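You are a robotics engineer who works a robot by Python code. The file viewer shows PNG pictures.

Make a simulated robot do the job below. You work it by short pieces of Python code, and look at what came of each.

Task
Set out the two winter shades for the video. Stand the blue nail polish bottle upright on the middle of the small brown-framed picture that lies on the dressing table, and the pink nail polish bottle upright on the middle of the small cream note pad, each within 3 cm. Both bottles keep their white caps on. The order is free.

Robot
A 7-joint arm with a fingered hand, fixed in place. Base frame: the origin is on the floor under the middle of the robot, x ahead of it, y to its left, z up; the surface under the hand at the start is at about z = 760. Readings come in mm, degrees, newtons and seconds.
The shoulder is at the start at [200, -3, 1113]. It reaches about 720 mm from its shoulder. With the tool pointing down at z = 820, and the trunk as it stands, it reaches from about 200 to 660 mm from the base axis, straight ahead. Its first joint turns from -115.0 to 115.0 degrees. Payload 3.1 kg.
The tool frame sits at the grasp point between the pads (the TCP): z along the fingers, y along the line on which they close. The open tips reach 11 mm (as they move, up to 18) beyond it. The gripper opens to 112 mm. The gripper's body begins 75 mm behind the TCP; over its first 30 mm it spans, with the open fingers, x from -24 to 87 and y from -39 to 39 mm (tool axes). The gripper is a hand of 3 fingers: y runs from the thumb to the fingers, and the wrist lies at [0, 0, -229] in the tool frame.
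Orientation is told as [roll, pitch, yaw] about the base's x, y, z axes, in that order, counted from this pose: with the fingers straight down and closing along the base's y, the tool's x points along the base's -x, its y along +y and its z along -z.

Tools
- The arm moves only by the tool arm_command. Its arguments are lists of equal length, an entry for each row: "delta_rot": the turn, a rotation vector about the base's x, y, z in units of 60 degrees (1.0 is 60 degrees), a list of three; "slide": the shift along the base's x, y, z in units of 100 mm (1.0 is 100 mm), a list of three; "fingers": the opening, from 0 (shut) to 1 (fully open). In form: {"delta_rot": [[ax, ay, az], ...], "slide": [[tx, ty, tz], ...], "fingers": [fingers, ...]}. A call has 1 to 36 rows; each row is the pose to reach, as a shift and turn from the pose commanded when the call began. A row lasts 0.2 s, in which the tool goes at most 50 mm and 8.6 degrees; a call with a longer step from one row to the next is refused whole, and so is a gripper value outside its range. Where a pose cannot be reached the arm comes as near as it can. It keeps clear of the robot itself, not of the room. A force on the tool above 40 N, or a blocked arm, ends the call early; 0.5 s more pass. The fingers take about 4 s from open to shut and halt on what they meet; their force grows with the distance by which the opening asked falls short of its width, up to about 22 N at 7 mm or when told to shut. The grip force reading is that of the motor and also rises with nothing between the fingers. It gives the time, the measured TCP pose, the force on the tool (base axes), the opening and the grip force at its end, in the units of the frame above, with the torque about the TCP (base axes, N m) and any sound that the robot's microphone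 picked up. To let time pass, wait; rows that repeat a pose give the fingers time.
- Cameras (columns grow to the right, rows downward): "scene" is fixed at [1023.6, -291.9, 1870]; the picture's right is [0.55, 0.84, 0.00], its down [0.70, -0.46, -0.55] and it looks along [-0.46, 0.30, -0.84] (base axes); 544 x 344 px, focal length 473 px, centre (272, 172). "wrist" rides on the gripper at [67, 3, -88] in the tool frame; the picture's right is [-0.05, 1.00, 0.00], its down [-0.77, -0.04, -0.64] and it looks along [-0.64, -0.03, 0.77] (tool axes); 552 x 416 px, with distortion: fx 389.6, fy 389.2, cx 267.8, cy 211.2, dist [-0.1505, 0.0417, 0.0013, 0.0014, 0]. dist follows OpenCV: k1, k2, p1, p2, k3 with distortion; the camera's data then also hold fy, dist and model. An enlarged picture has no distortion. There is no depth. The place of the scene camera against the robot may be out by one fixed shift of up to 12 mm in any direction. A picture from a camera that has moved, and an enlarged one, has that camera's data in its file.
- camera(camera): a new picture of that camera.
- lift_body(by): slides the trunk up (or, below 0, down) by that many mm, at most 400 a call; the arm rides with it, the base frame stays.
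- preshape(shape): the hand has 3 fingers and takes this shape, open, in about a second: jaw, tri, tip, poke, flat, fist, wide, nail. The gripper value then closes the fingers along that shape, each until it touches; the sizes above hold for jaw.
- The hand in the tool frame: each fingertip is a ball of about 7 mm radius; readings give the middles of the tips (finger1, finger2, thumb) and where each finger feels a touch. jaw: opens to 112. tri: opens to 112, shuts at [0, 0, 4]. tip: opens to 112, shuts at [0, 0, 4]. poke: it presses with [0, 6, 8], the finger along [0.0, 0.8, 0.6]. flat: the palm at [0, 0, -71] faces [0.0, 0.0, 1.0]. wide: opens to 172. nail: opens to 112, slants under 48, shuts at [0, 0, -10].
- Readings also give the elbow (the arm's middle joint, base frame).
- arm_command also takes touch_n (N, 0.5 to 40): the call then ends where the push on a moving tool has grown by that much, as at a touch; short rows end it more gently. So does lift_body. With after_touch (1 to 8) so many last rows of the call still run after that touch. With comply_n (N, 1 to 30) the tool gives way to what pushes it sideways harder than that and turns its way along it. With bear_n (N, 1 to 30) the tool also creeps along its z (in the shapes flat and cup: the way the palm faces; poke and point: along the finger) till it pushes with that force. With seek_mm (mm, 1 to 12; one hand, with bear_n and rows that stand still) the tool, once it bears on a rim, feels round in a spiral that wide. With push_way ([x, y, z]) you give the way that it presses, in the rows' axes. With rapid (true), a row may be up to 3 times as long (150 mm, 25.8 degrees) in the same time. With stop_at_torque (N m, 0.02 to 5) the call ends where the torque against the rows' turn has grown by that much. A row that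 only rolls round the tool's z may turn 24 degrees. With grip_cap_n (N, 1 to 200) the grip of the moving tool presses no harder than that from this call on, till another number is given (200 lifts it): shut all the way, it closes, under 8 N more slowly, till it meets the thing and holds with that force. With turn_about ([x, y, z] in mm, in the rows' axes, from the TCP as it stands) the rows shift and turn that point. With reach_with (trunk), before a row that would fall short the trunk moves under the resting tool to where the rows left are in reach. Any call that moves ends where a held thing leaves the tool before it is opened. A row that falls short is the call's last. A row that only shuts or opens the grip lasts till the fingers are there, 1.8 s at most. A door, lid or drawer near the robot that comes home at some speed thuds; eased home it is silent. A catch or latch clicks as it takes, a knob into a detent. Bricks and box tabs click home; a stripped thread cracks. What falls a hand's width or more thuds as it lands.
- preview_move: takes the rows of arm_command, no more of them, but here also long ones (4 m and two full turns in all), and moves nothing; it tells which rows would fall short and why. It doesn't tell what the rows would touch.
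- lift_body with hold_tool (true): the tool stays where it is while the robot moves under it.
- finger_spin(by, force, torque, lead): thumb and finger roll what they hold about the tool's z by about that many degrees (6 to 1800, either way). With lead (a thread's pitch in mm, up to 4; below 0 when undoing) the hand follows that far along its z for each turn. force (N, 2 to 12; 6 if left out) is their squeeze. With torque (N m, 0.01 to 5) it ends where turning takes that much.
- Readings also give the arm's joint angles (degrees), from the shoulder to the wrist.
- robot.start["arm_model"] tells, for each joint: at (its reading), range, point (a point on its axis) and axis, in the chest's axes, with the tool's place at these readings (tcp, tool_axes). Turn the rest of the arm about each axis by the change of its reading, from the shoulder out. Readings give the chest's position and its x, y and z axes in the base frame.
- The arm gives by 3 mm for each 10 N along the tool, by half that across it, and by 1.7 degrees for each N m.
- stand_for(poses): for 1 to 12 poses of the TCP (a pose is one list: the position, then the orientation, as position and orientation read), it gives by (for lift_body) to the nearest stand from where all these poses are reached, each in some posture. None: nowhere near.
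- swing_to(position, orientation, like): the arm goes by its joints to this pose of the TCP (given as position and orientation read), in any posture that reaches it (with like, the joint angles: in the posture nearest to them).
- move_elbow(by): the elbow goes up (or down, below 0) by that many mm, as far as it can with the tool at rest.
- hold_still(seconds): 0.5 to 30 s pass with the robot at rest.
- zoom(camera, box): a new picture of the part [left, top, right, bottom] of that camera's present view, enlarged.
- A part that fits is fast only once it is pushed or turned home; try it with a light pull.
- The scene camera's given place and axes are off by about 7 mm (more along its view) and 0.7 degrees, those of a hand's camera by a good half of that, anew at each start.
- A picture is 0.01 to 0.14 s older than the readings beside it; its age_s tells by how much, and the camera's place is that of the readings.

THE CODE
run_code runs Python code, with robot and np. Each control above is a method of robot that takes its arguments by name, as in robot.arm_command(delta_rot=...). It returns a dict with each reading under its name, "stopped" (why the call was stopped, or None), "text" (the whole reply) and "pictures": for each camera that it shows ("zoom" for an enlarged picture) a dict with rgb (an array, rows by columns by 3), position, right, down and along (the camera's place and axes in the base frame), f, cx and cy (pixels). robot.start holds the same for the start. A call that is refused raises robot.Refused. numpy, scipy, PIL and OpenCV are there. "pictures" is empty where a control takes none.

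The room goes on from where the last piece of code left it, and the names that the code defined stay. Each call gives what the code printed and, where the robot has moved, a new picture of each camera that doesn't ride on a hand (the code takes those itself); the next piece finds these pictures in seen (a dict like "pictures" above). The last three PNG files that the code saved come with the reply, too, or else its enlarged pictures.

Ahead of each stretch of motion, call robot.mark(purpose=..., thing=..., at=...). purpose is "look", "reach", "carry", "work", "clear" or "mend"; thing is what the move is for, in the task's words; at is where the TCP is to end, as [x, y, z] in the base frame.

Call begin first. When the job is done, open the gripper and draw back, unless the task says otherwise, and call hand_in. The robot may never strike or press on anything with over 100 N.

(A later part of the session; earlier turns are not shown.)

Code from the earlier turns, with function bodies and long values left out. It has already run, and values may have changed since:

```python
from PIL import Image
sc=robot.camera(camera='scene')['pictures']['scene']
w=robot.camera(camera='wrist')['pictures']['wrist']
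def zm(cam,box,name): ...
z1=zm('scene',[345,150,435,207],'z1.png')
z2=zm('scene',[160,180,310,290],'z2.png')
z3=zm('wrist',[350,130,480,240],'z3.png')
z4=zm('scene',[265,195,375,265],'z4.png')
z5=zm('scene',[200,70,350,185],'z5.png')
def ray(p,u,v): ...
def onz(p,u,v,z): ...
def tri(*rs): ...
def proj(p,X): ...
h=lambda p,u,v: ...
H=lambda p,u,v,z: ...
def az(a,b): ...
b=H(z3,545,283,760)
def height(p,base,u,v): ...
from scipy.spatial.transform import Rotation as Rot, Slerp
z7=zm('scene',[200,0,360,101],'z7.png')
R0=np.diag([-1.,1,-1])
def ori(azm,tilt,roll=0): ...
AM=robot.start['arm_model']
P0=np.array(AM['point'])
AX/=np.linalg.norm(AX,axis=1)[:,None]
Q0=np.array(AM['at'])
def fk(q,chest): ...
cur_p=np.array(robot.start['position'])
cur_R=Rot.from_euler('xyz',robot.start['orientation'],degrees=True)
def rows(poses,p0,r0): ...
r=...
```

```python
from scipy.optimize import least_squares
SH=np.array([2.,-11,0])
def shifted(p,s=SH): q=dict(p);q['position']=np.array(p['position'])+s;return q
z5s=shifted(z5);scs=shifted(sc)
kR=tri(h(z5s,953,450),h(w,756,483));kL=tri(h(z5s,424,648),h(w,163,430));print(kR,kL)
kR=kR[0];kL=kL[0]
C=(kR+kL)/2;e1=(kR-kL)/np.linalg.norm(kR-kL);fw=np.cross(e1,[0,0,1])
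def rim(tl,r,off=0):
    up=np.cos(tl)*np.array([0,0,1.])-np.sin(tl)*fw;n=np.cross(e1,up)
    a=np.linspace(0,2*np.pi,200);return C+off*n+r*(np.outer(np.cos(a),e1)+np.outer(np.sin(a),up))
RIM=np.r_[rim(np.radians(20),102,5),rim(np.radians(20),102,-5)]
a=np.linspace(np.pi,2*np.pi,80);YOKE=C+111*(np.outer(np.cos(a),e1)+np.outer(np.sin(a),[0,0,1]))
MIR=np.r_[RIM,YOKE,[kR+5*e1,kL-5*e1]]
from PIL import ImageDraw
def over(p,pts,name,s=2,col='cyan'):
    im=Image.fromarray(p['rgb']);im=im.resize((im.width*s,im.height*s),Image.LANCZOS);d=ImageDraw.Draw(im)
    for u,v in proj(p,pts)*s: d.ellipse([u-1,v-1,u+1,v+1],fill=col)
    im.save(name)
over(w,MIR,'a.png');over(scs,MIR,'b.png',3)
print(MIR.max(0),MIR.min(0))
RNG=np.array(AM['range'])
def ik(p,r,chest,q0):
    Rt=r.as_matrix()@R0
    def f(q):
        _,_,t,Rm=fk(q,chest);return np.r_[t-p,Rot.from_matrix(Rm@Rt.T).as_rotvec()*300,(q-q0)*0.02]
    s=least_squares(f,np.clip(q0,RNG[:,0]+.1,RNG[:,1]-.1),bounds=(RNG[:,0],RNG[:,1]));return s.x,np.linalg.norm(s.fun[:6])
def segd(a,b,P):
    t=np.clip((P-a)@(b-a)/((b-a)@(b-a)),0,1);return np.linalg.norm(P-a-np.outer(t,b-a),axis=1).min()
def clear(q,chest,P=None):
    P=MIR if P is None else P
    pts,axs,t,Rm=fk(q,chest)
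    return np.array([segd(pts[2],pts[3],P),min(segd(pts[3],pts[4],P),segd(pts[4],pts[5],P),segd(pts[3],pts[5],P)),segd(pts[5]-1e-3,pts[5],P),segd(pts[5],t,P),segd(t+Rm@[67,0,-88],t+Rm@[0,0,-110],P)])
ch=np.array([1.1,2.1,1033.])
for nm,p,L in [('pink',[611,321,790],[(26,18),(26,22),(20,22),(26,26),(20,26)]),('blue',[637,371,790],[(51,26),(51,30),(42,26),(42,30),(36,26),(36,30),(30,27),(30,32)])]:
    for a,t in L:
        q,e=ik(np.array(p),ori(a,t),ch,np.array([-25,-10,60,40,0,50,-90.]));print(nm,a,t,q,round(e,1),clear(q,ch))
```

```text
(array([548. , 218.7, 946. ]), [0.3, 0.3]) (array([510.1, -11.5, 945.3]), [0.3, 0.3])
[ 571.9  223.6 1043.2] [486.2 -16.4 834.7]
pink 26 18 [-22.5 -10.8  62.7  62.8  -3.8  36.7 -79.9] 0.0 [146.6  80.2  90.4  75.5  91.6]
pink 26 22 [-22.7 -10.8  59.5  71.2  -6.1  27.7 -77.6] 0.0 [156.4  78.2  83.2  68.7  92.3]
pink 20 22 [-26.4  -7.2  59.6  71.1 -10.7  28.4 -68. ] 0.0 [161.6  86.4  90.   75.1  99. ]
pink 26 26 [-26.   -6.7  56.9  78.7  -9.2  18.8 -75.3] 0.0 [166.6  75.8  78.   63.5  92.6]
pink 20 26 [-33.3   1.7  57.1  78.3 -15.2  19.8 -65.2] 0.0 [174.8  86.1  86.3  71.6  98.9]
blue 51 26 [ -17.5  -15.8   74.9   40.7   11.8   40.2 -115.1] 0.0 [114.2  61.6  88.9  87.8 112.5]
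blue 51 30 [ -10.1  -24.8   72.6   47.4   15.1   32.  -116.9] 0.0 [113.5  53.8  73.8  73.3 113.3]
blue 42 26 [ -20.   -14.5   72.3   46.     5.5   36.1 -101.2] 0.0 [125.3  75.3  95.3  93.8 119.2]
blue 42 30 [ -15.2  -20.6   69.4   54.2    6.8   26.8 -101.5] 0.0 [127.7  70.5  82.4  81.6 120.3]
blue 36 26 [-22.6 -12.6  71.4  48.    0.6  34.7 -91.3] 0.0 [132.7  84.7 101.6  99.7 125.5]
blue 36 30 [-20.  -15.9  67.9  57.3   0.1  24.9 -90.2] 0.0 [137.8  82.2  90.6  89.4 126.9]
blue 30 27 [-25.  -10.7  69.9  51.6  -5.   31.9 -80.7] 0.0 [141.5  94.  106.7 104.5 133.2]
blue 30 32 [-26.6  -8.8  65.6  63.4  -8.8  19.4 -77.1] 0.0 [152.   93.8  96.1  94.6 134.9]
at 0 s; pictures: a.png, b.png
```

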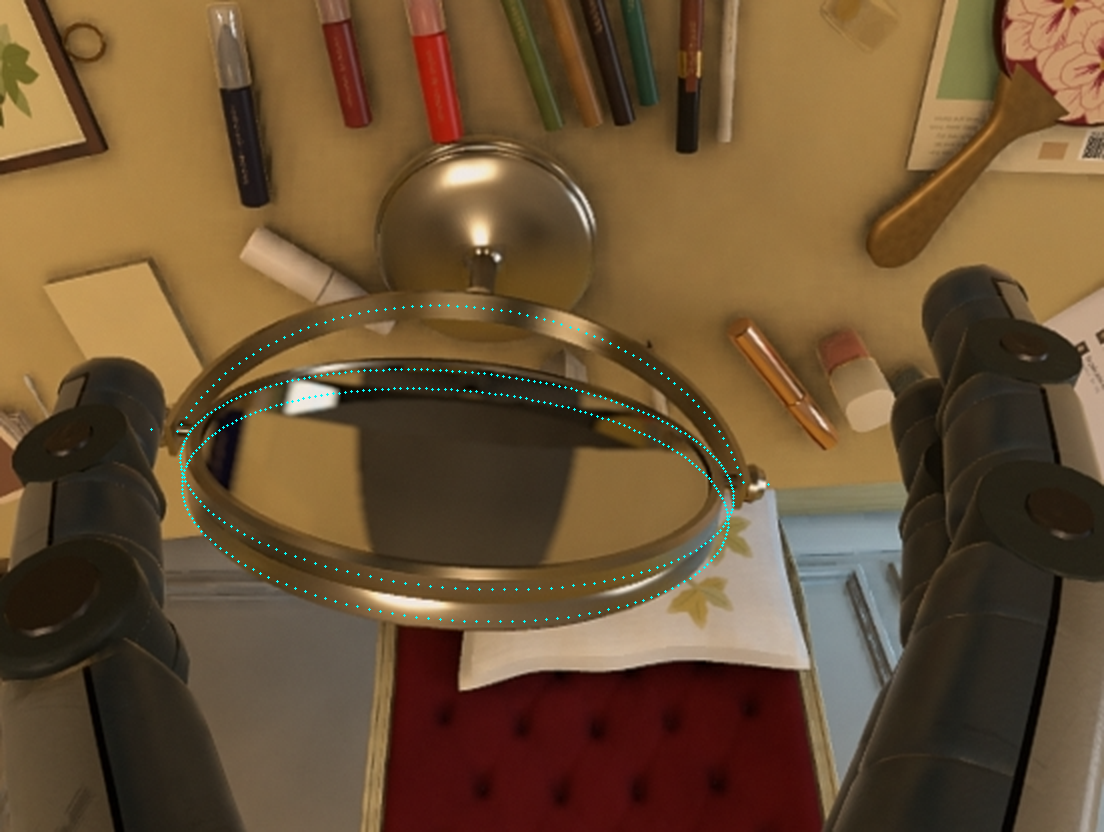

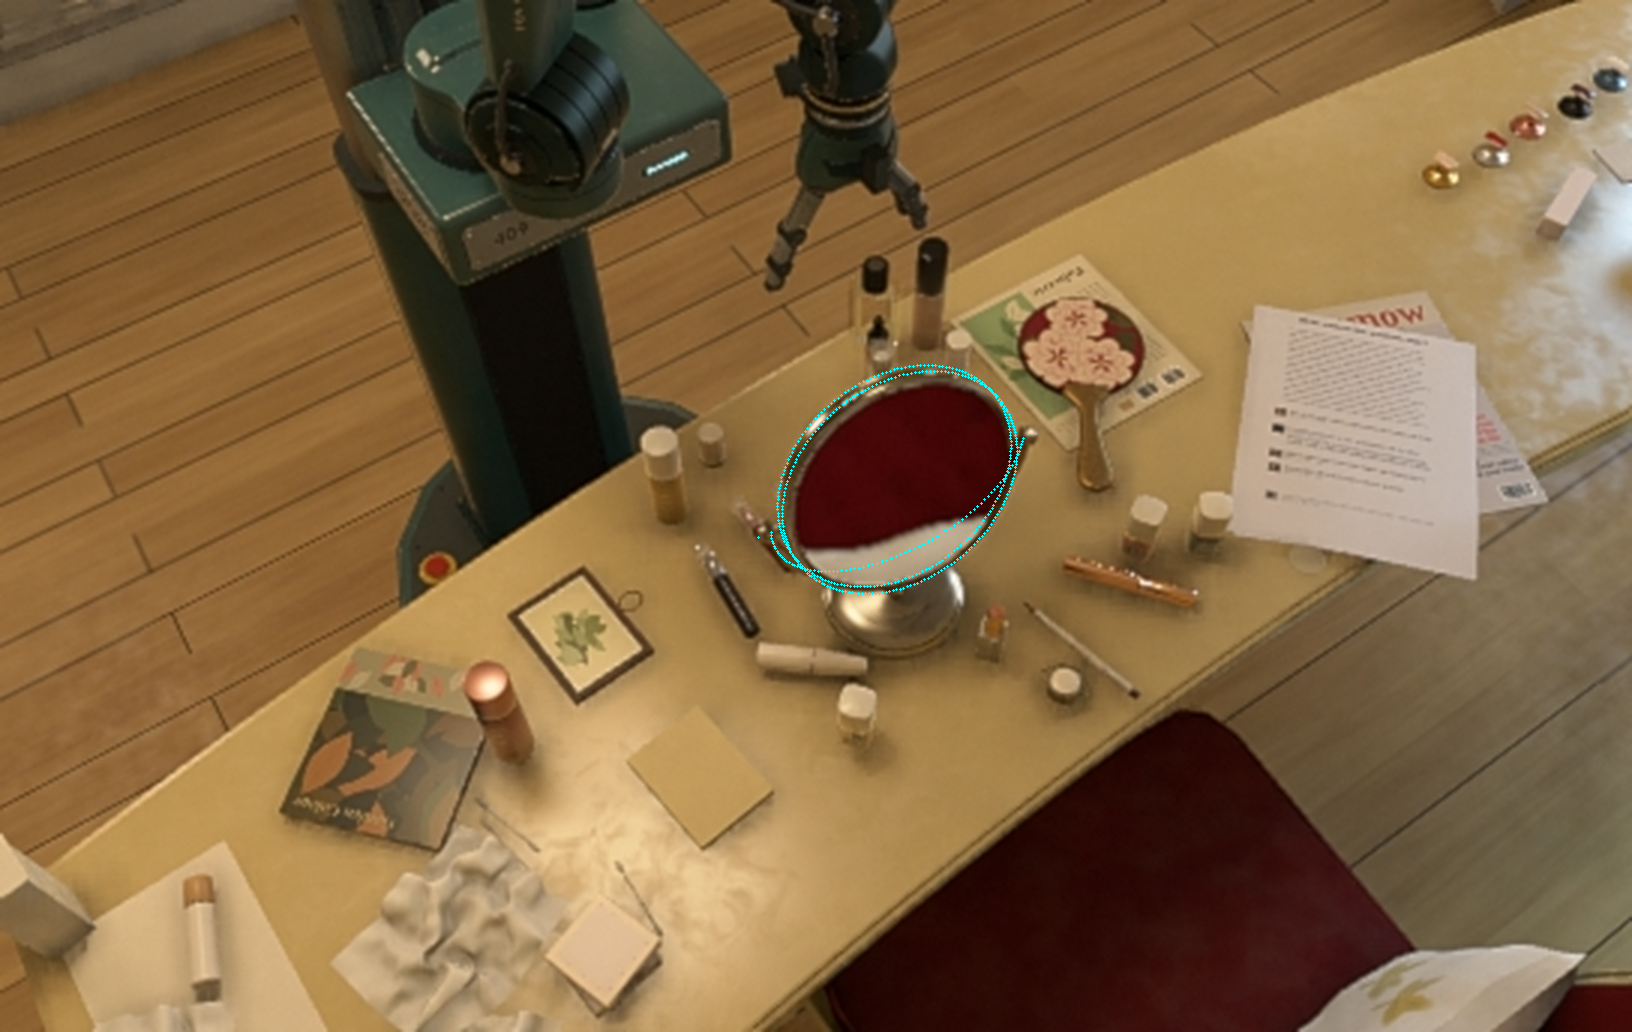

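```python
from scipy.interpolate import CubicSpline,PchipInterpolator
S=dict(p=cur_p.copy(),e=np.array([0.1,-0.1,0.0]),f=1.0,last=robot.start)  # e = azimuth, tilt, roll (commanded)
def plan(wps,v=34,wv=6.0,ramp=3):
    K=np.array([np.r_[S['p'],S['e'],S['f']]]+[np.r_[p,(list(e)+[0])[:3],f] for p,e,f in wps],float)
    d=[max(np.linalg.norm(b[:3]-a[:3])/v,np.degrees((ori(*b[3:6])*ori(*a[3:6]).inv()).magnitude())/wv,1e-3) for a,b in zip(K[:-1],K[1:])]
    s=np.r_[0,np.cumsum(d)];sp=PchipInterpolator(s,K)
    D=sp(np.linspace(0,s[-1],600))
    Rs=Rot.from_euler('xyz',np.c_[D[:,5],-D[:,4],D[:,3]],degrees=True)
    c=np.r_[0,np.cumsum(np.maximum(np.linalg.norm(np.diff(D[:,:3],axis=0),axis=1)/v,np.degrees((Rs[1:]*Rs[:-1].inv()).magnitude())/wv))]
    n=int(np.ceil(c[-1]+ramp));i=np.arange(n)
    wt=np.minimum(1,np.minimum(i+1,n-i)/(ramp+1));u=np.cumsum(wt)/wt.sum()*c[-1]
    O=np.array([np.interp(u,c,D[:,k]) for k in range(7)]).T
    return O
def torows(O): return rows([(o[:3],ori(*o[3:6]),np.clip(o[6],0,1)) for o in O],S['p'],ori(*S['e']))
def check(O,P=None,prev=True):
    q=np.array(S['last']['joint angles']);ch=np.array(S['last']['chest position']);P=MIR if P is None else P
    for o in O:
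        q,e=ik(o[:3],ori(*o[3:6]),ch,q);print(o[:5],q.round(),round(e),clear(q,ch,P).round())
    if prev: print(robot.preview_move(**torows(O))['text'])
def go(O,**kw):
    r=robot.arm_command(**torows(O),**kw);S['last']=r
    if r['stopped'] is None: S.update(p=O[-1,:3].copy(),e=O[-1,3:6].copy(),f=O[-1,6])
    else:
        o=r['orientation'];S.update(p=np.array(r['position']),e=np.array([o[2],-o[1],o[0]]),f=O[-1,6])
    print(r['stopped']);print(r['text']);return r
O=plan([([470,265,1068],(12,9),.72),([560,315,1020],(22,17),.52),([600,318,975],(25,19),.45)])
check(O)
```

```text
[ 401.9  146.6 1078.5    0.7    0.3] [  0. -37.  -1. 115.  -0.  66. -54.] 0 [311. 284. 284. 102. 176.]
[ 407.   162.  1078.2    1.8    1.2] [ -1. -37.   1. 113.  -1.  65. -53.] 0 [311. 285. 285. 101. 177.]
[ 415.9  184.4 1077.4    3.6    2.5] [ -4. -36.   4. 110.  -2.  64. -53.] 0 [310. 287. 287. 101. 179.]
[ 430.4  213.2 1075.4    6.1    4.4] [ -7. -36.   8. 105.  -3.  63. -53.] 0 [309. 289. 289. 102. 182.]
[ 448.   240.1 1072.4    8.8    6.5] [ -9. -35.  13.  99.  -4.  62. -53.] 0 [309. 291. 291. 105. 184.]
[ 469.1  264.1 1068.2   11.9    8.9] [-11. -33.  19.  93.  -5.  61. -55.] 0 [309. 290. 290. 110. 182.]
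[ 493.2  283.9 1060.1   15.    11.4] [-12. -32.  24.  87.  -6.  59. -58.] 0 [307. 284. 284. 115. 173.]
[ 518.3  299.7 1047.4   17.9   13.8] [-13. -30.  30.  82.  -7.  56. -62.] 0 [301. 273. 273. 119. 158.]
[ 543.9  311.2 1031.6   20.5   15.9] [-13. -29.  36.  77.  -7.  53. -65.] 0 [293. 258. 258. 123. 142.]
[ 569.1  316.  1012.1   22.8   17.5] [-13. -27.  41.  72.  -7.  50. -70.] 0 [281. 238. 239. 115. 122.]
[585.4 317.5 994.3  24.   18.4] [-13. -25.  46.  69.  -6.  48. -72.] 0 [269. 220. 222. 112. 108.]
[595.2 317.9 981.5  24.7  18.8] [-13. -25.  49.  67.  -6.  47. -74.] 0 [260. 208. 211. 111. 100.]
[600. 318. 975.  25.  19.] [-13. -24.  50.  65.  -5.  46. -75.] 0 [255. 202. 206. 111.  96.]
every row is in reach
fingertips at the last pose, as now bent (base frame): [[565.0, 369.0, 968.0], [582.0, 377.0, 975.0], [626.0, 260.0, 972.0]]
at 0 s; pictures: scene
```

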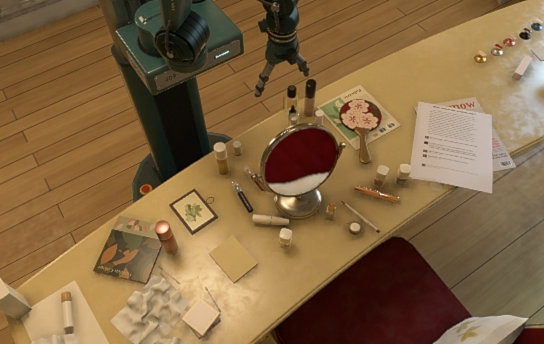

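```python
robot.mark(purpose='reach',thing='pink nail polish bottle',at=[610,320,790])
r=go(O)
def wpic(name=None):
    p=robot.camera(camera='wrist')['pictures']['wrist']
    if name: Image.fromarray(p['rgb']).resize((1104,832),Image.LANCZOS).save(name)
    return p
w1=wpic('w1.png')
q=np.array(r['joint angles']);ch=np.array(r['chest position'])
print(fk(q,ch)[2]);print([clear(q,ch-[0,0,d]) for d in (0,50,100)])
```

```text
None
t: 3.7
position: [599.7, 316.6, 976.9]
orientation: [-0.2, -19.0, 24.7]
contact_force: [0.5, -1.3, -0.6]
ft_torque: [-0.02, -0.03, 0.0]
finger_gap: 50.0
grip_force: 0.1
shape: jaw
fingertips: [[9.9, 30.8, 4.0], [-10.1, 31.1, 4.8], [0.1, -33.5, 3.0]]
joint angles: [-12.3, -25.0, 48.4, 67.8, -5.7, 45.1, -74.1]
elbow: [355.9, 149.7, 1265.8]
joints allow a turn about the tool's z of: [260.0, -100.0]
trunk travel left (down, up): [-710.0, 280.0]
chest position: [1.1, 2.7, 1133.6]
chest axes: [[1.0, 0.0, -0.0019], [0.0, 1.0, -0.0024], [0.0019, 0.0024, 1.0]]
[596.8 315.7 980. ]
[array([260.7, 205.2, 207.2, 109.2,  96.1]), array([224.2, 163.5, 167.6,  96. ,  78.2]), array([189.3, 124.9, 132.2,  84.2,  63.3])]
at 4 s; pictures: scene, w1.png
```

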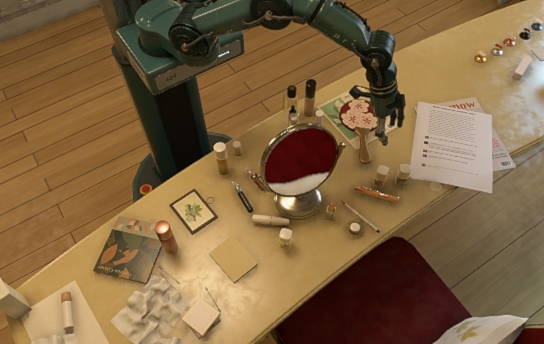

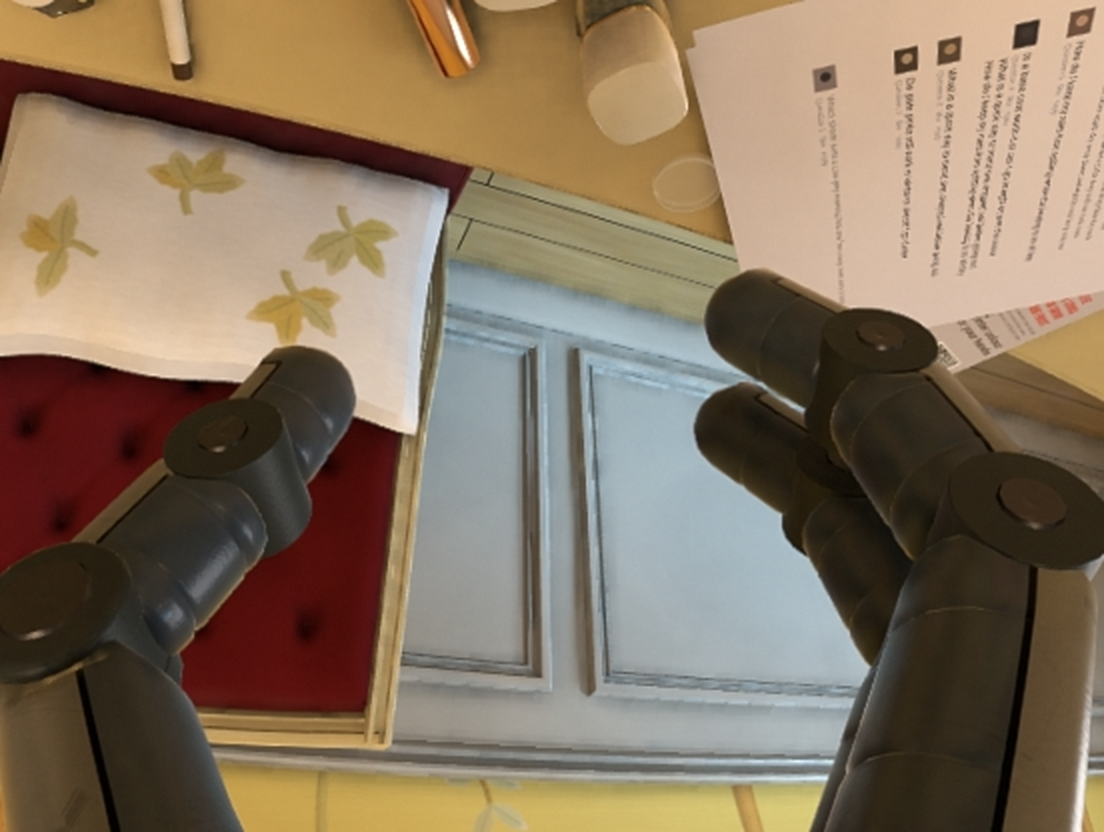

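```python
zh1=robot.zoom(camera='scene',box=[300,50,460,151])['pictures']['zoom'];r1=r
r=robot.lift_body(by=-100);print(r['text']);S['last']=r;S['p'][2]-=100
w2=wpic('w2.png');r2=r
zh2=zm('scene',[270,45,490,195],'zh2.png')
zw2=zm('wrist',[170,0,390,166],'zw2.png')
```

```text
t: 5.5
position: [598.8, 315.7, 876.1]
orientation: [-0.2, -19.0, 24.7]
contact_force: [-0.1, -0.6, -0.1]
ft_torque: [0.01, 0.01, 0.08]
finger_gap: 50.0
grip_force: 0.1
shape: jaw
fingertips: [[9.9, 30.8, 4.0], [-10.1, 31.1, 4.8], [0.1, -33.5, 3.0]]
joint angles: [-12.2, -25.1, 48.3, 68.0, -5.7, 45.0, -74.1]
elbow: [353.6, 150.3, 1162.0]
trunk travel left (down, up): [-610.0, 380.0]
chest position: [1.7, 2.5, 1033.2]
chest axes: [[1.0, 0.0, -0.0018], [0.0, 1.0, -0.0023], [0.0018, 0.0023, 1.0]]
(544, 344) {'position': array([1023.6, -291.9, 1870. ]), 'right': array([0.5, 0.8, 0. ]), 'down': array([ 0.7, -0.5, -0.5]), 'along': array([-0.5,  0.3, -0.8]), 'f': 1083.8, 'cx': 24.3, 'cy': 291.3, 'age_s': 0.05}
(552, 417) {'position': array([512.2, 277.6, 937.5]), 'right': array([-0.4,  0.9,  0. ]), 'down': array([0.5, 0.2, 0.9]), 'along': array([ 0.8,  0.3, -0.5]), 'f': 904.9, 'cx': 246.0, 'cy': 522.5, 'age_s': 0.025}
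at 5 s; pictures: scene, w2.png, zh2.png, zw2.png
```

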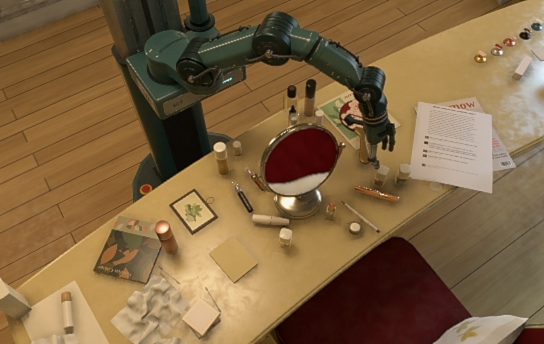

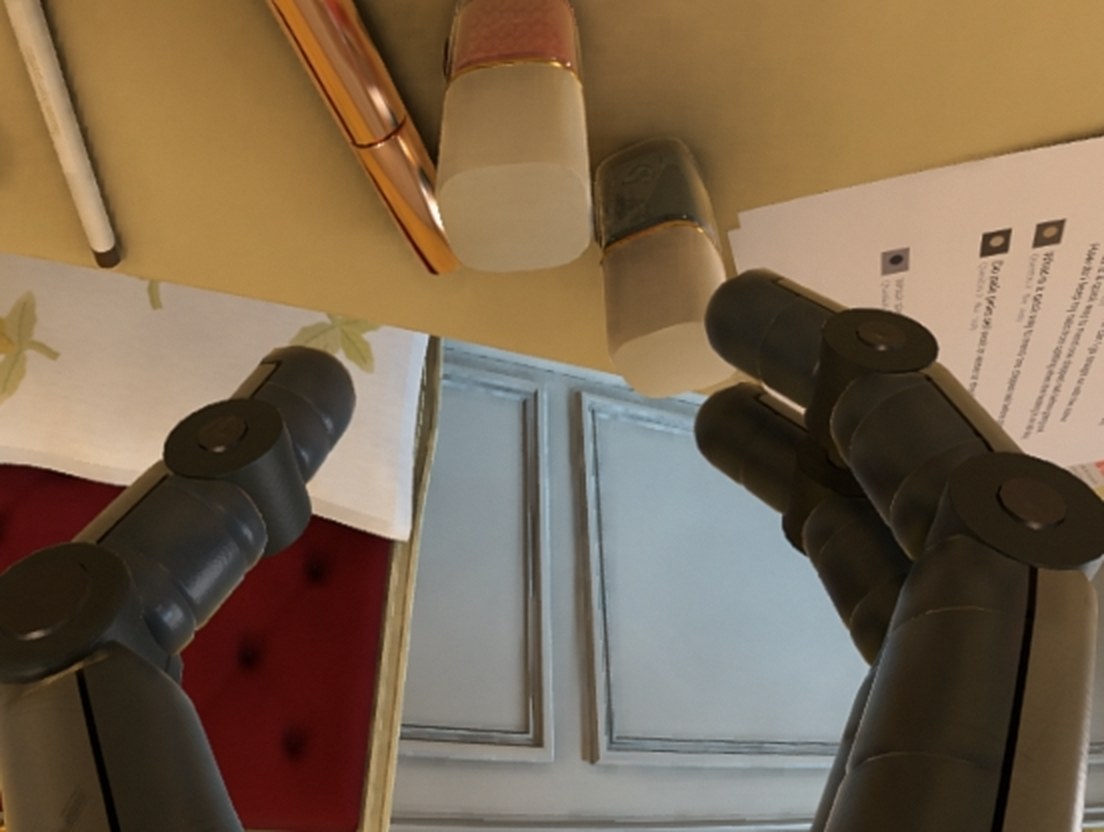

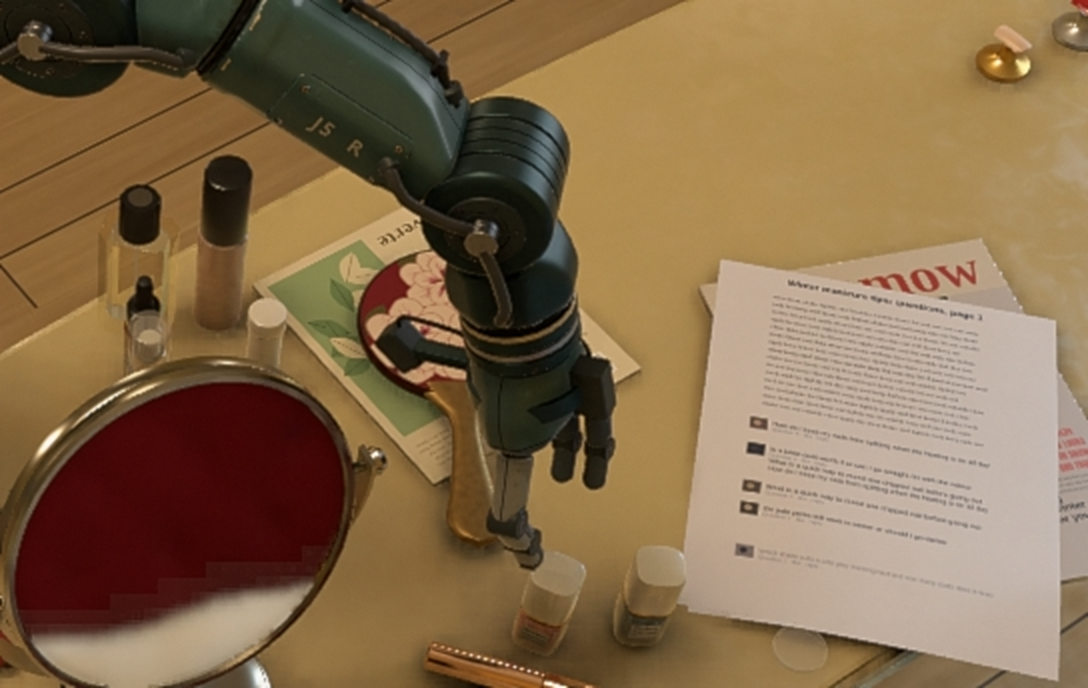

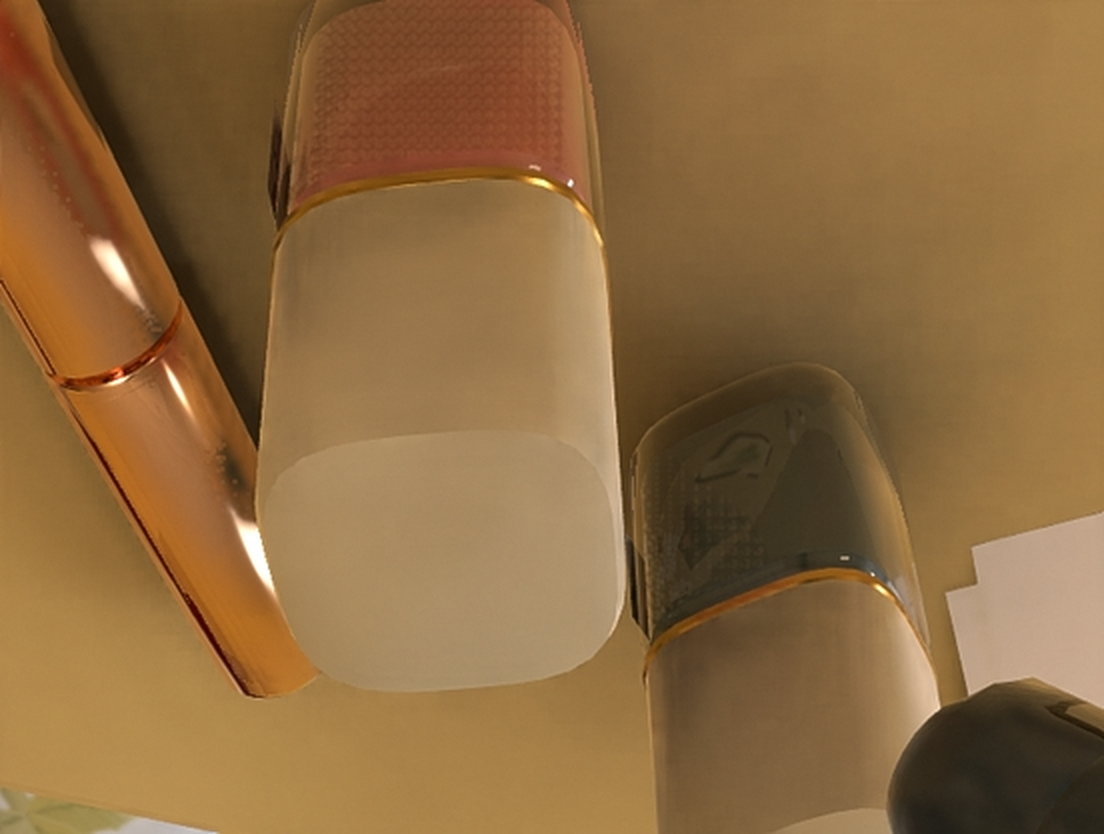

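```python
def TR(r): return np.array(r['position']),Rot.from_euler('xyz',r['orientation'],degrees=True).as_matrix()@R0
def tips(r): p,R=TR(r);return p+np.array(r['fingertips'])@R.T
def circ(p,Xs,rad,name,s=2):
    im=Image.fromarray(p['rgb']);im=im.resize((im.width*s,im.height*s),Image.LANCZOS).point(lambda v:int(255*(v/255)**.6));d=ImageDraw.Draw(im)
    for X in Xs:
        v=X-p['position'];v/=np.linalg.norm(v);a=np.cross(v,[0,0,1]);a/=np.linalg.norm(a);b=np.cross(v,a);t=np.linspace(0,2*np.pi,40)
        uv=(proj(p,X+rad*(np.outer(np.cos(t),a)+np.outer(np.sin(t),b))))*s
        d.line([tuple(x) for x in uv],fill='cyan');print(name,proj(p,X)*s)
    im.save(name)
circ(w2,tips(r2),7,'a.png')
zt=robot.zoom(camera='scene',box=[345,135,435,192])['pictures']['zoom']
circ(zt,tips(r2),7,'b.png')
circ(z7,tips(robot.start),7,'c.png')
print('pink top',tri(h(z3,692,572),h(zw2,446,562)))
print('paper corner',tri(h(w1,686,49),h(zw2,945,591)),tri(h(shifted(z1),773,320),h(zw2,973,547)))
print('blue top',tri(h(w1,637,104),h(w2,672,358)))
```

```text
a.png [[759.9 321.4]]
a.png [[743.8 425.9]]
a.png [[322.7 397.7]]
b.png [[433.3 211.8]]
b.png [[521.1 233.7]]
b.png [[346.6 429.5]]
c.png [[673.4 498.2]]
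c.png [[706.1 531.5]]
c.png [[382.2 661.4]]
pink top (array([591.4, 308.3, 848.9]), [0.5, 0.5])
paper corner (array([651.7, 405.3, 757.2]), [0.8, 0.8]) (array([640.6, 403.2, 763.9]), [3.5, 3.5])
blue top (array([643.1, 371.1, 823.1]), [1.0, 1.0])
at 5 s; pictures: a.png, b.png, c.png
```

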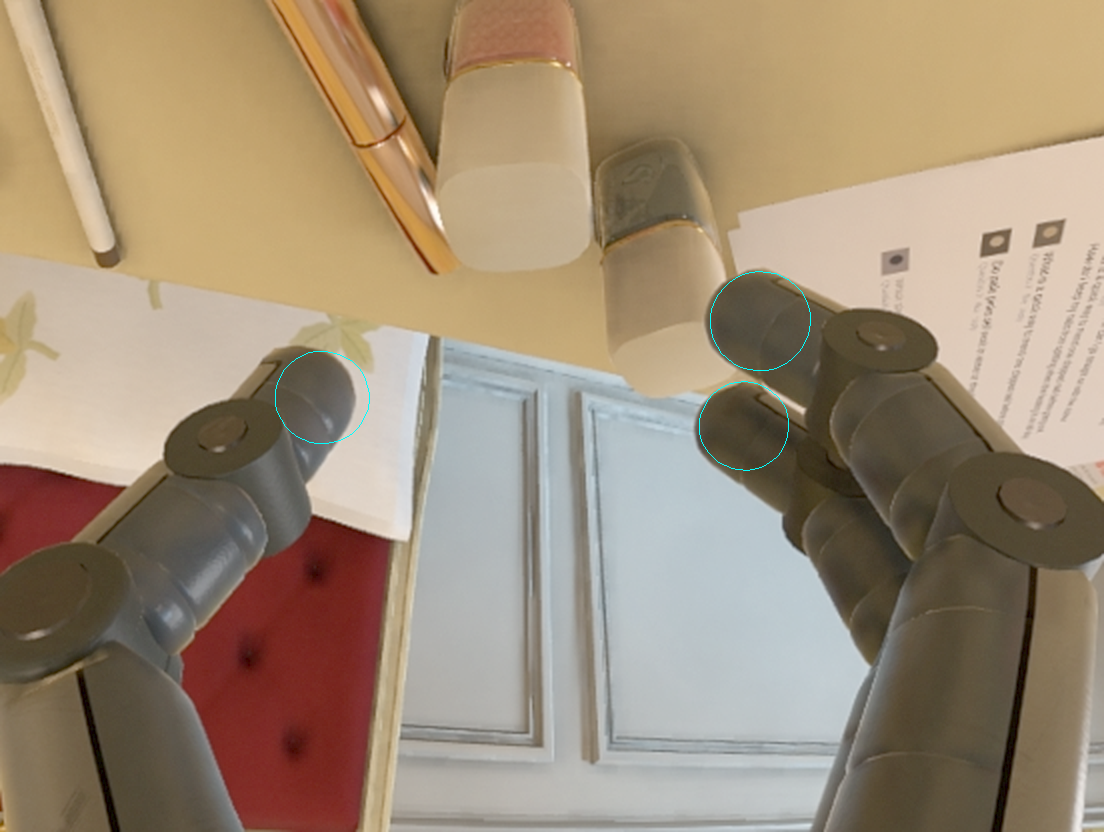

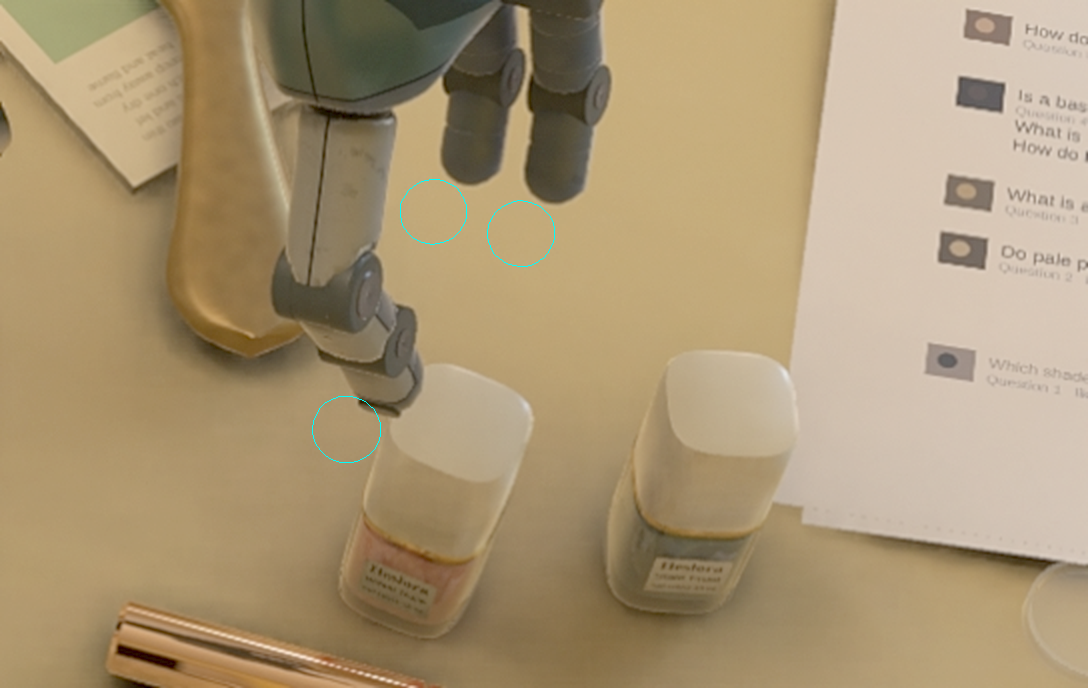

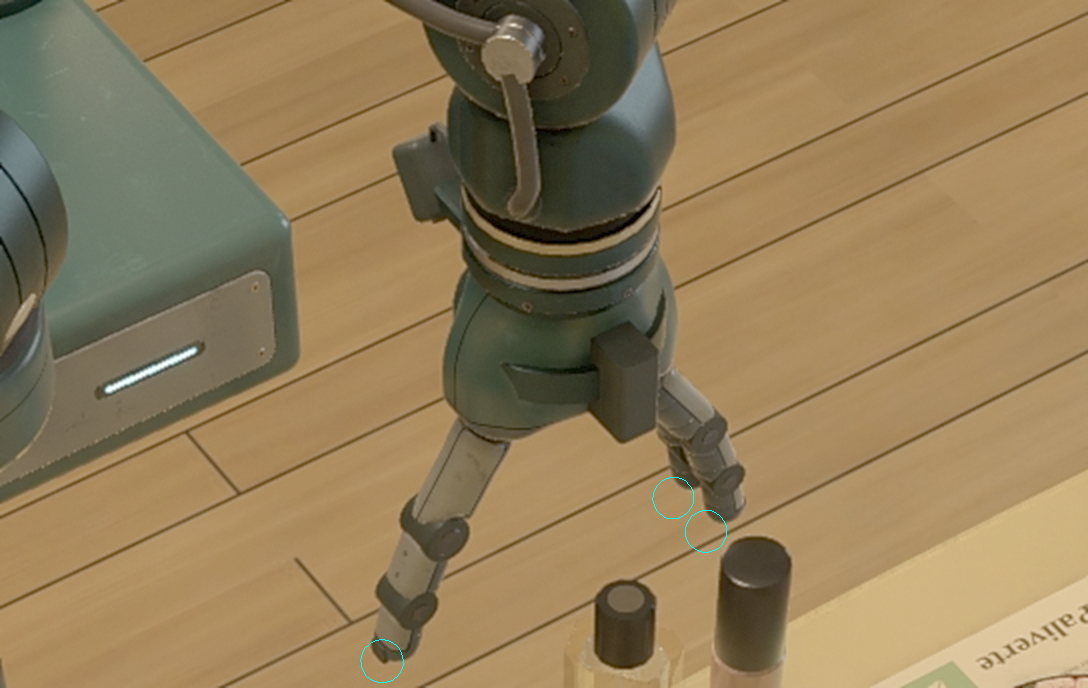

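```python
def corr(p,x):
    q=dict(p);isS=abs(p['position'][2]-1870)<1
    d=x[:6] if isS else x[6:12]
    B=np.c_[p['right'],p['down'],p['along']];B2=B@Rot.from_rotvec(np.radians(d[3:])).as_matrix()
    q['position']=np.array(p['position'])+B@d[:3];q['right'],q['down'],q['along']=B2.T;return q
PT={'pad1':[(z2,528,345),(w,150,260)],'pad2':[(z2,381,458),(w,46,285)],'frame':[(z2,439,231),(w,106,149)],'ring':[(z2,389,127),(w,85,42)],
'pencil':[(z4,753,58),(w,649,342)],'pink':[(z1,462,241),(z3,692,572),(zw2,446,562)],'blue':[(z1,731,221),(w1,637,104),(w2,673,358)],
'knob':[(z5,953,450),(w,756,483)],'pap1':[(z1,803,342),(w1,686,49),(zw2,945,591)],
'ic1':[(z1,947,179),(w1,824,77),(w2,895,260)],'ic2':[(z1,959,67),(w1,906,59),(w2,996,241)],'ic3':[(z1,965,10),(w1,949,49),(w2,1048,231)]}
KN=[(w2,tips(r2),[(756,320),(740,427),(310,395)]),(zt,tips(r2),[(471,153),(555,171),(391,384)]),(z7,tips(robot.start),[(688,468),(724,502),(398,640)])]
names=list(PT);X0=np.array([tri(*[h(shifted(p) if p['position'][2]>1800 else p,u,v) for p,u,v in PT[n]])[0] for n in names])
def res(x):
    out=[x[:3]/9,x[3:6]/.5,x[6:9]/2.5,x[9:12]/.3]
    def e(p,u,v,X,s):
        q=corr(p,x);o,d=h(q,u,v);m=(X-o)-((X-o)@d)*d;return np.array([m@q['right'],m@q['down']])/s
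    for i,n in enumerate(names):
        for p,u,v in PT[n]: out.append(e(p,u,v,x[12+3*i:15+3*i],1.5 if p is w or p is z3 else .8))
    for p,Xs,uvs in KN:
        for X,(u,v) in zip(Xs,uvs): out.append(e(p,u,v,X,1.2))
    return np.concatenate(out)
sol=least_squares(res,np.r_[np.zeros(12),X0.ravel()]);XC=sol.x[:12];print(XC,np.sqrt(np.mean(sol.fun**2)))
for n,X in zip(names,sol.x[12:].reshape(-1,3)): print(n,X)
cc=lambda p:corr(p,XC)
```

```text
[-5.6  3.7  0.6 -0.2 -0.1  0.7  2.   0.1  1.8 -0.  -0.3 -0.3] 0.4972564877006891
pad1 [525.3 -97.5 767.6]
pad2 [ 535.5 -172.1  769. ]
frame [ 458.1 -100.9  765.2]
ring [401.8 -93.1 763.9]
pencil [600.8 197.  763.8]
pink [612.5 318.4 825. ]
blue [641.9 370.8 825.1]
knob [550.3 218.  942.4]
pap1 [651.6 404.4 758.9]
ic1 [637.9 461.5 761.8]
ic2 [616.3 486.  762.3]
ic3 [605.1 498.6 762.5]
at 5 s; pictures: none, as the robot has not moved
```

```python
def squi(c,azm,z,a=14.,n=4):
    t=np.linspace(0,2*np.pi,90);xy=np.c_[np.sign(np.cos(t))*np.abs(np.cos(t))**(2/n),np.sign(np.sin(t))*np.abs(np.sin(t))**(2/n),0*t]*a
    return Rot.from_euler('z',azm,degrees=True).apply(xy)+[c[0],c[1],z]
PK=np.array([612.5,318.4]);BL=np.array([641.9,370.8])
M=np.vstack([squi(c,a,z,rr) for c,a in ((PK,26),(BL,51.5)) for z,rr in ((760,14.5),(794,14),(825,13.5))])
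over(cc(zw2),M,'a.png');over(cc(z1),M,'b.png')
m1=H(cc(z1),118,460,768);m2=H(cc(z1),645,603,768);print(m1,m2,H(cc(zw2),118,340,768))
R=ori(25,19).as_matrix()@R0
for z in (783,786,789):
    th=np.r_[PK,z]+R@[0,-33.5,3]; print(z,th,segd(m1,m2,th[None]))
O=plan([([610,318,835],(25,19),.45),([611,318,786],(25,19),.42)],v=20,ramp=2);check(O)
```

```text
[591.5 250.  768. ] [685.5 322.8 768. ] [646.3 292.  768. ]
783 [627.5 288.5 780.2] 14.7405307041382
786 [627.5 288.5 783.2] 17.29924596850548
789 [627.5 288.5 786.2] 19.981105492891658
[602.  318.  869.3  25.   19. ] [-13. -24.  51.  65.  -5.  45. -75.] 0 [179. 118. 128.  86.  64.]
[605.8 318.  857.9  25.   19. ] [-13. -23.  53.  64.  -5.  44. -75.] 0 [172. 111. 122.  84.  65.]
[609.6 318.  840.2  25.   19. ] [-13. -23.  56.  63.  -5.  42. -75.] 0 [162. 100. 112.  81.  70.]
[610.4 318.  822.2  25.   19. ] [-13. -23.  58.  63.  -6.  40. -75.] 0 [155.  90. 103.  78.  79.]
[610.9 318.  804.1  25.   19. ] [-13. -23.  61.  63.  -6.  38. -75.] 0 [147.  81.  96.  74.  85.]
[611. 318. 792.  25.  19.] [-13. -23.  63.  63.  -6.  36. -75.] 0 [142.  76.  89.  72.  89.]
[611. 318. 786.  25.  19.] [-14. -23.  64.  62.  -6.  36. -74.] 0 [140.  74.  84.  71.  92.]
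every row is in reach
fingertips at the last pose, as now bent (base frame): [[589.0, 341.0, 780.0], [606.0, 349.0, 787.0], [624.0, 287.0, 784.0]]
at 5 s; pictures: scene, a.png, b.png
```

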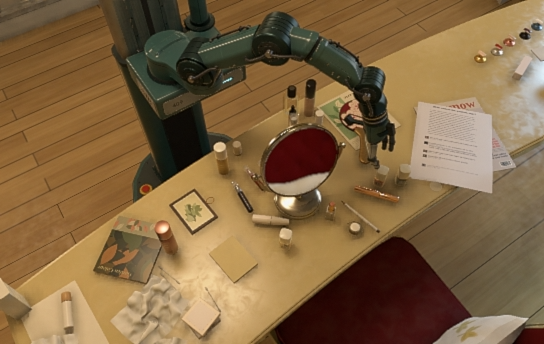

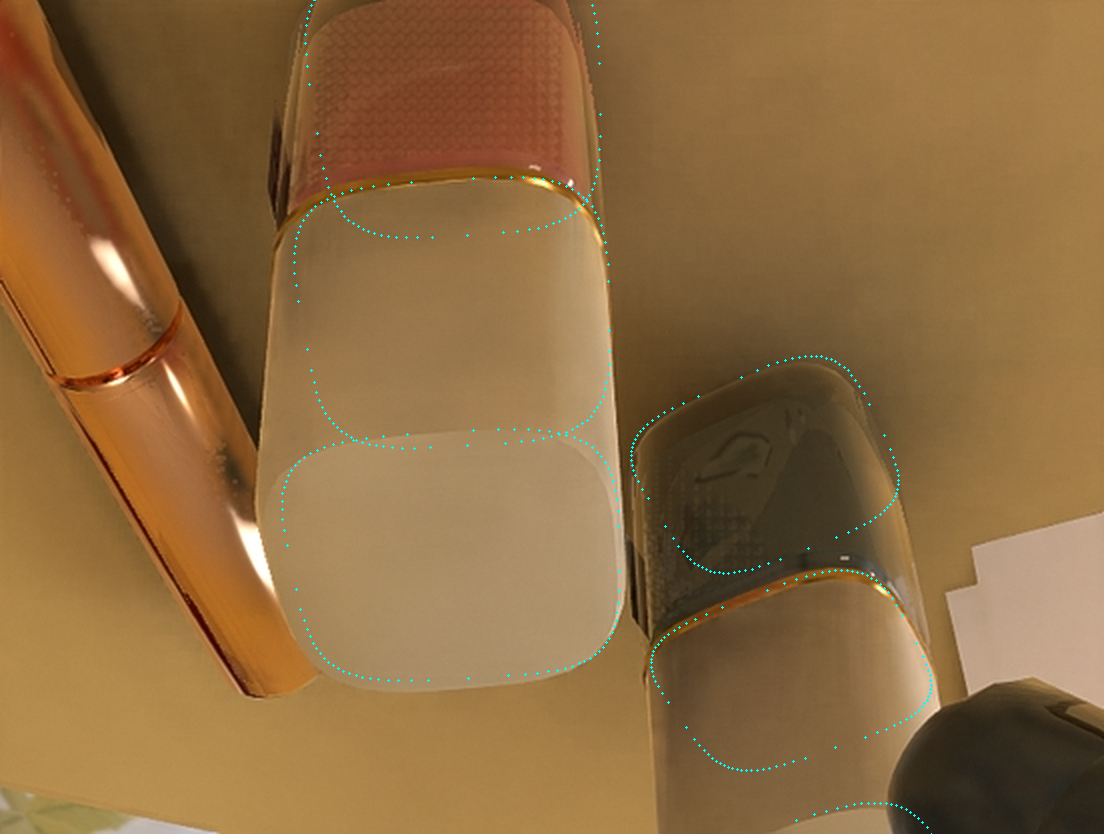

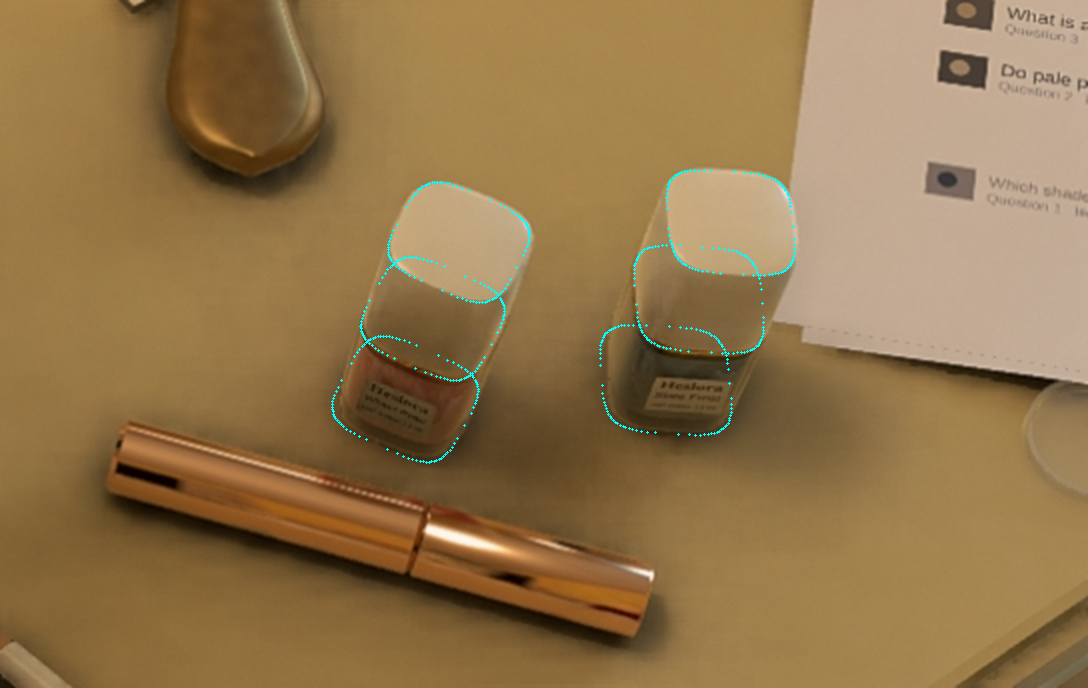

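```python
S['p']=np.array(S['last']['position'])
O=plan([([610.5,318,838],(25.6,19),.41),([611.3,318.2,787],(26,19),.39)],v=20,ramp=2)
r=go(O);r3=r
w3=wpic('w3.png');zt3=zm('scene',[335,140,435,203],'zt3.png')
over(cc(w3),M,'a.png')
```

```text
None
t: 7.2
position: [610.9, 319.4, 785.5]
orientation: [0.2, -19.2, 25.7]
contact_force: [0.7, -0.2, -0.5]
ft_torque: [-0.02, 0.01, 0.0]
finger_gap: 44.0
grip_force: 0.1
shape: jaw
fingertips: [[10.3, 27.4, 3.6], [-10.0, 28.4, 3.6], [-0.2, -30.8, 4.3]]
joint angles: [-12.9, -23.3, 62.5, 63.8, -5.6, 34.8, -75.6]
elbow: [378.2, 163.1, 1113.7]
joints allow a turn about the tool's z of: [270.0, -100.0]
trunk travel left (down, up): [-610.0, 380.0]
chest position: [1.9, 2.6, 1033.3]
chest axes: [[1.0, 0.0, -0.0021], [0.0, 1.0, -0.0024], [0.0021, 0.0024, 1.0]]
(544, 344) {'position': array([1023.6, -291.9, 1870. ]), 'right': array([0.5, 0.8, 0. ]), 'down': array([ 0.7, -0.5, -0.5]), 'along': array([-0.5,  0.3, -0.8]), 'f': 2570.8, 'cx': -342.7, 'cy': 174.7, 'age_s': 0.026}
at 7 s; pictures: scene, w3.png, zt3.png, a.png
```

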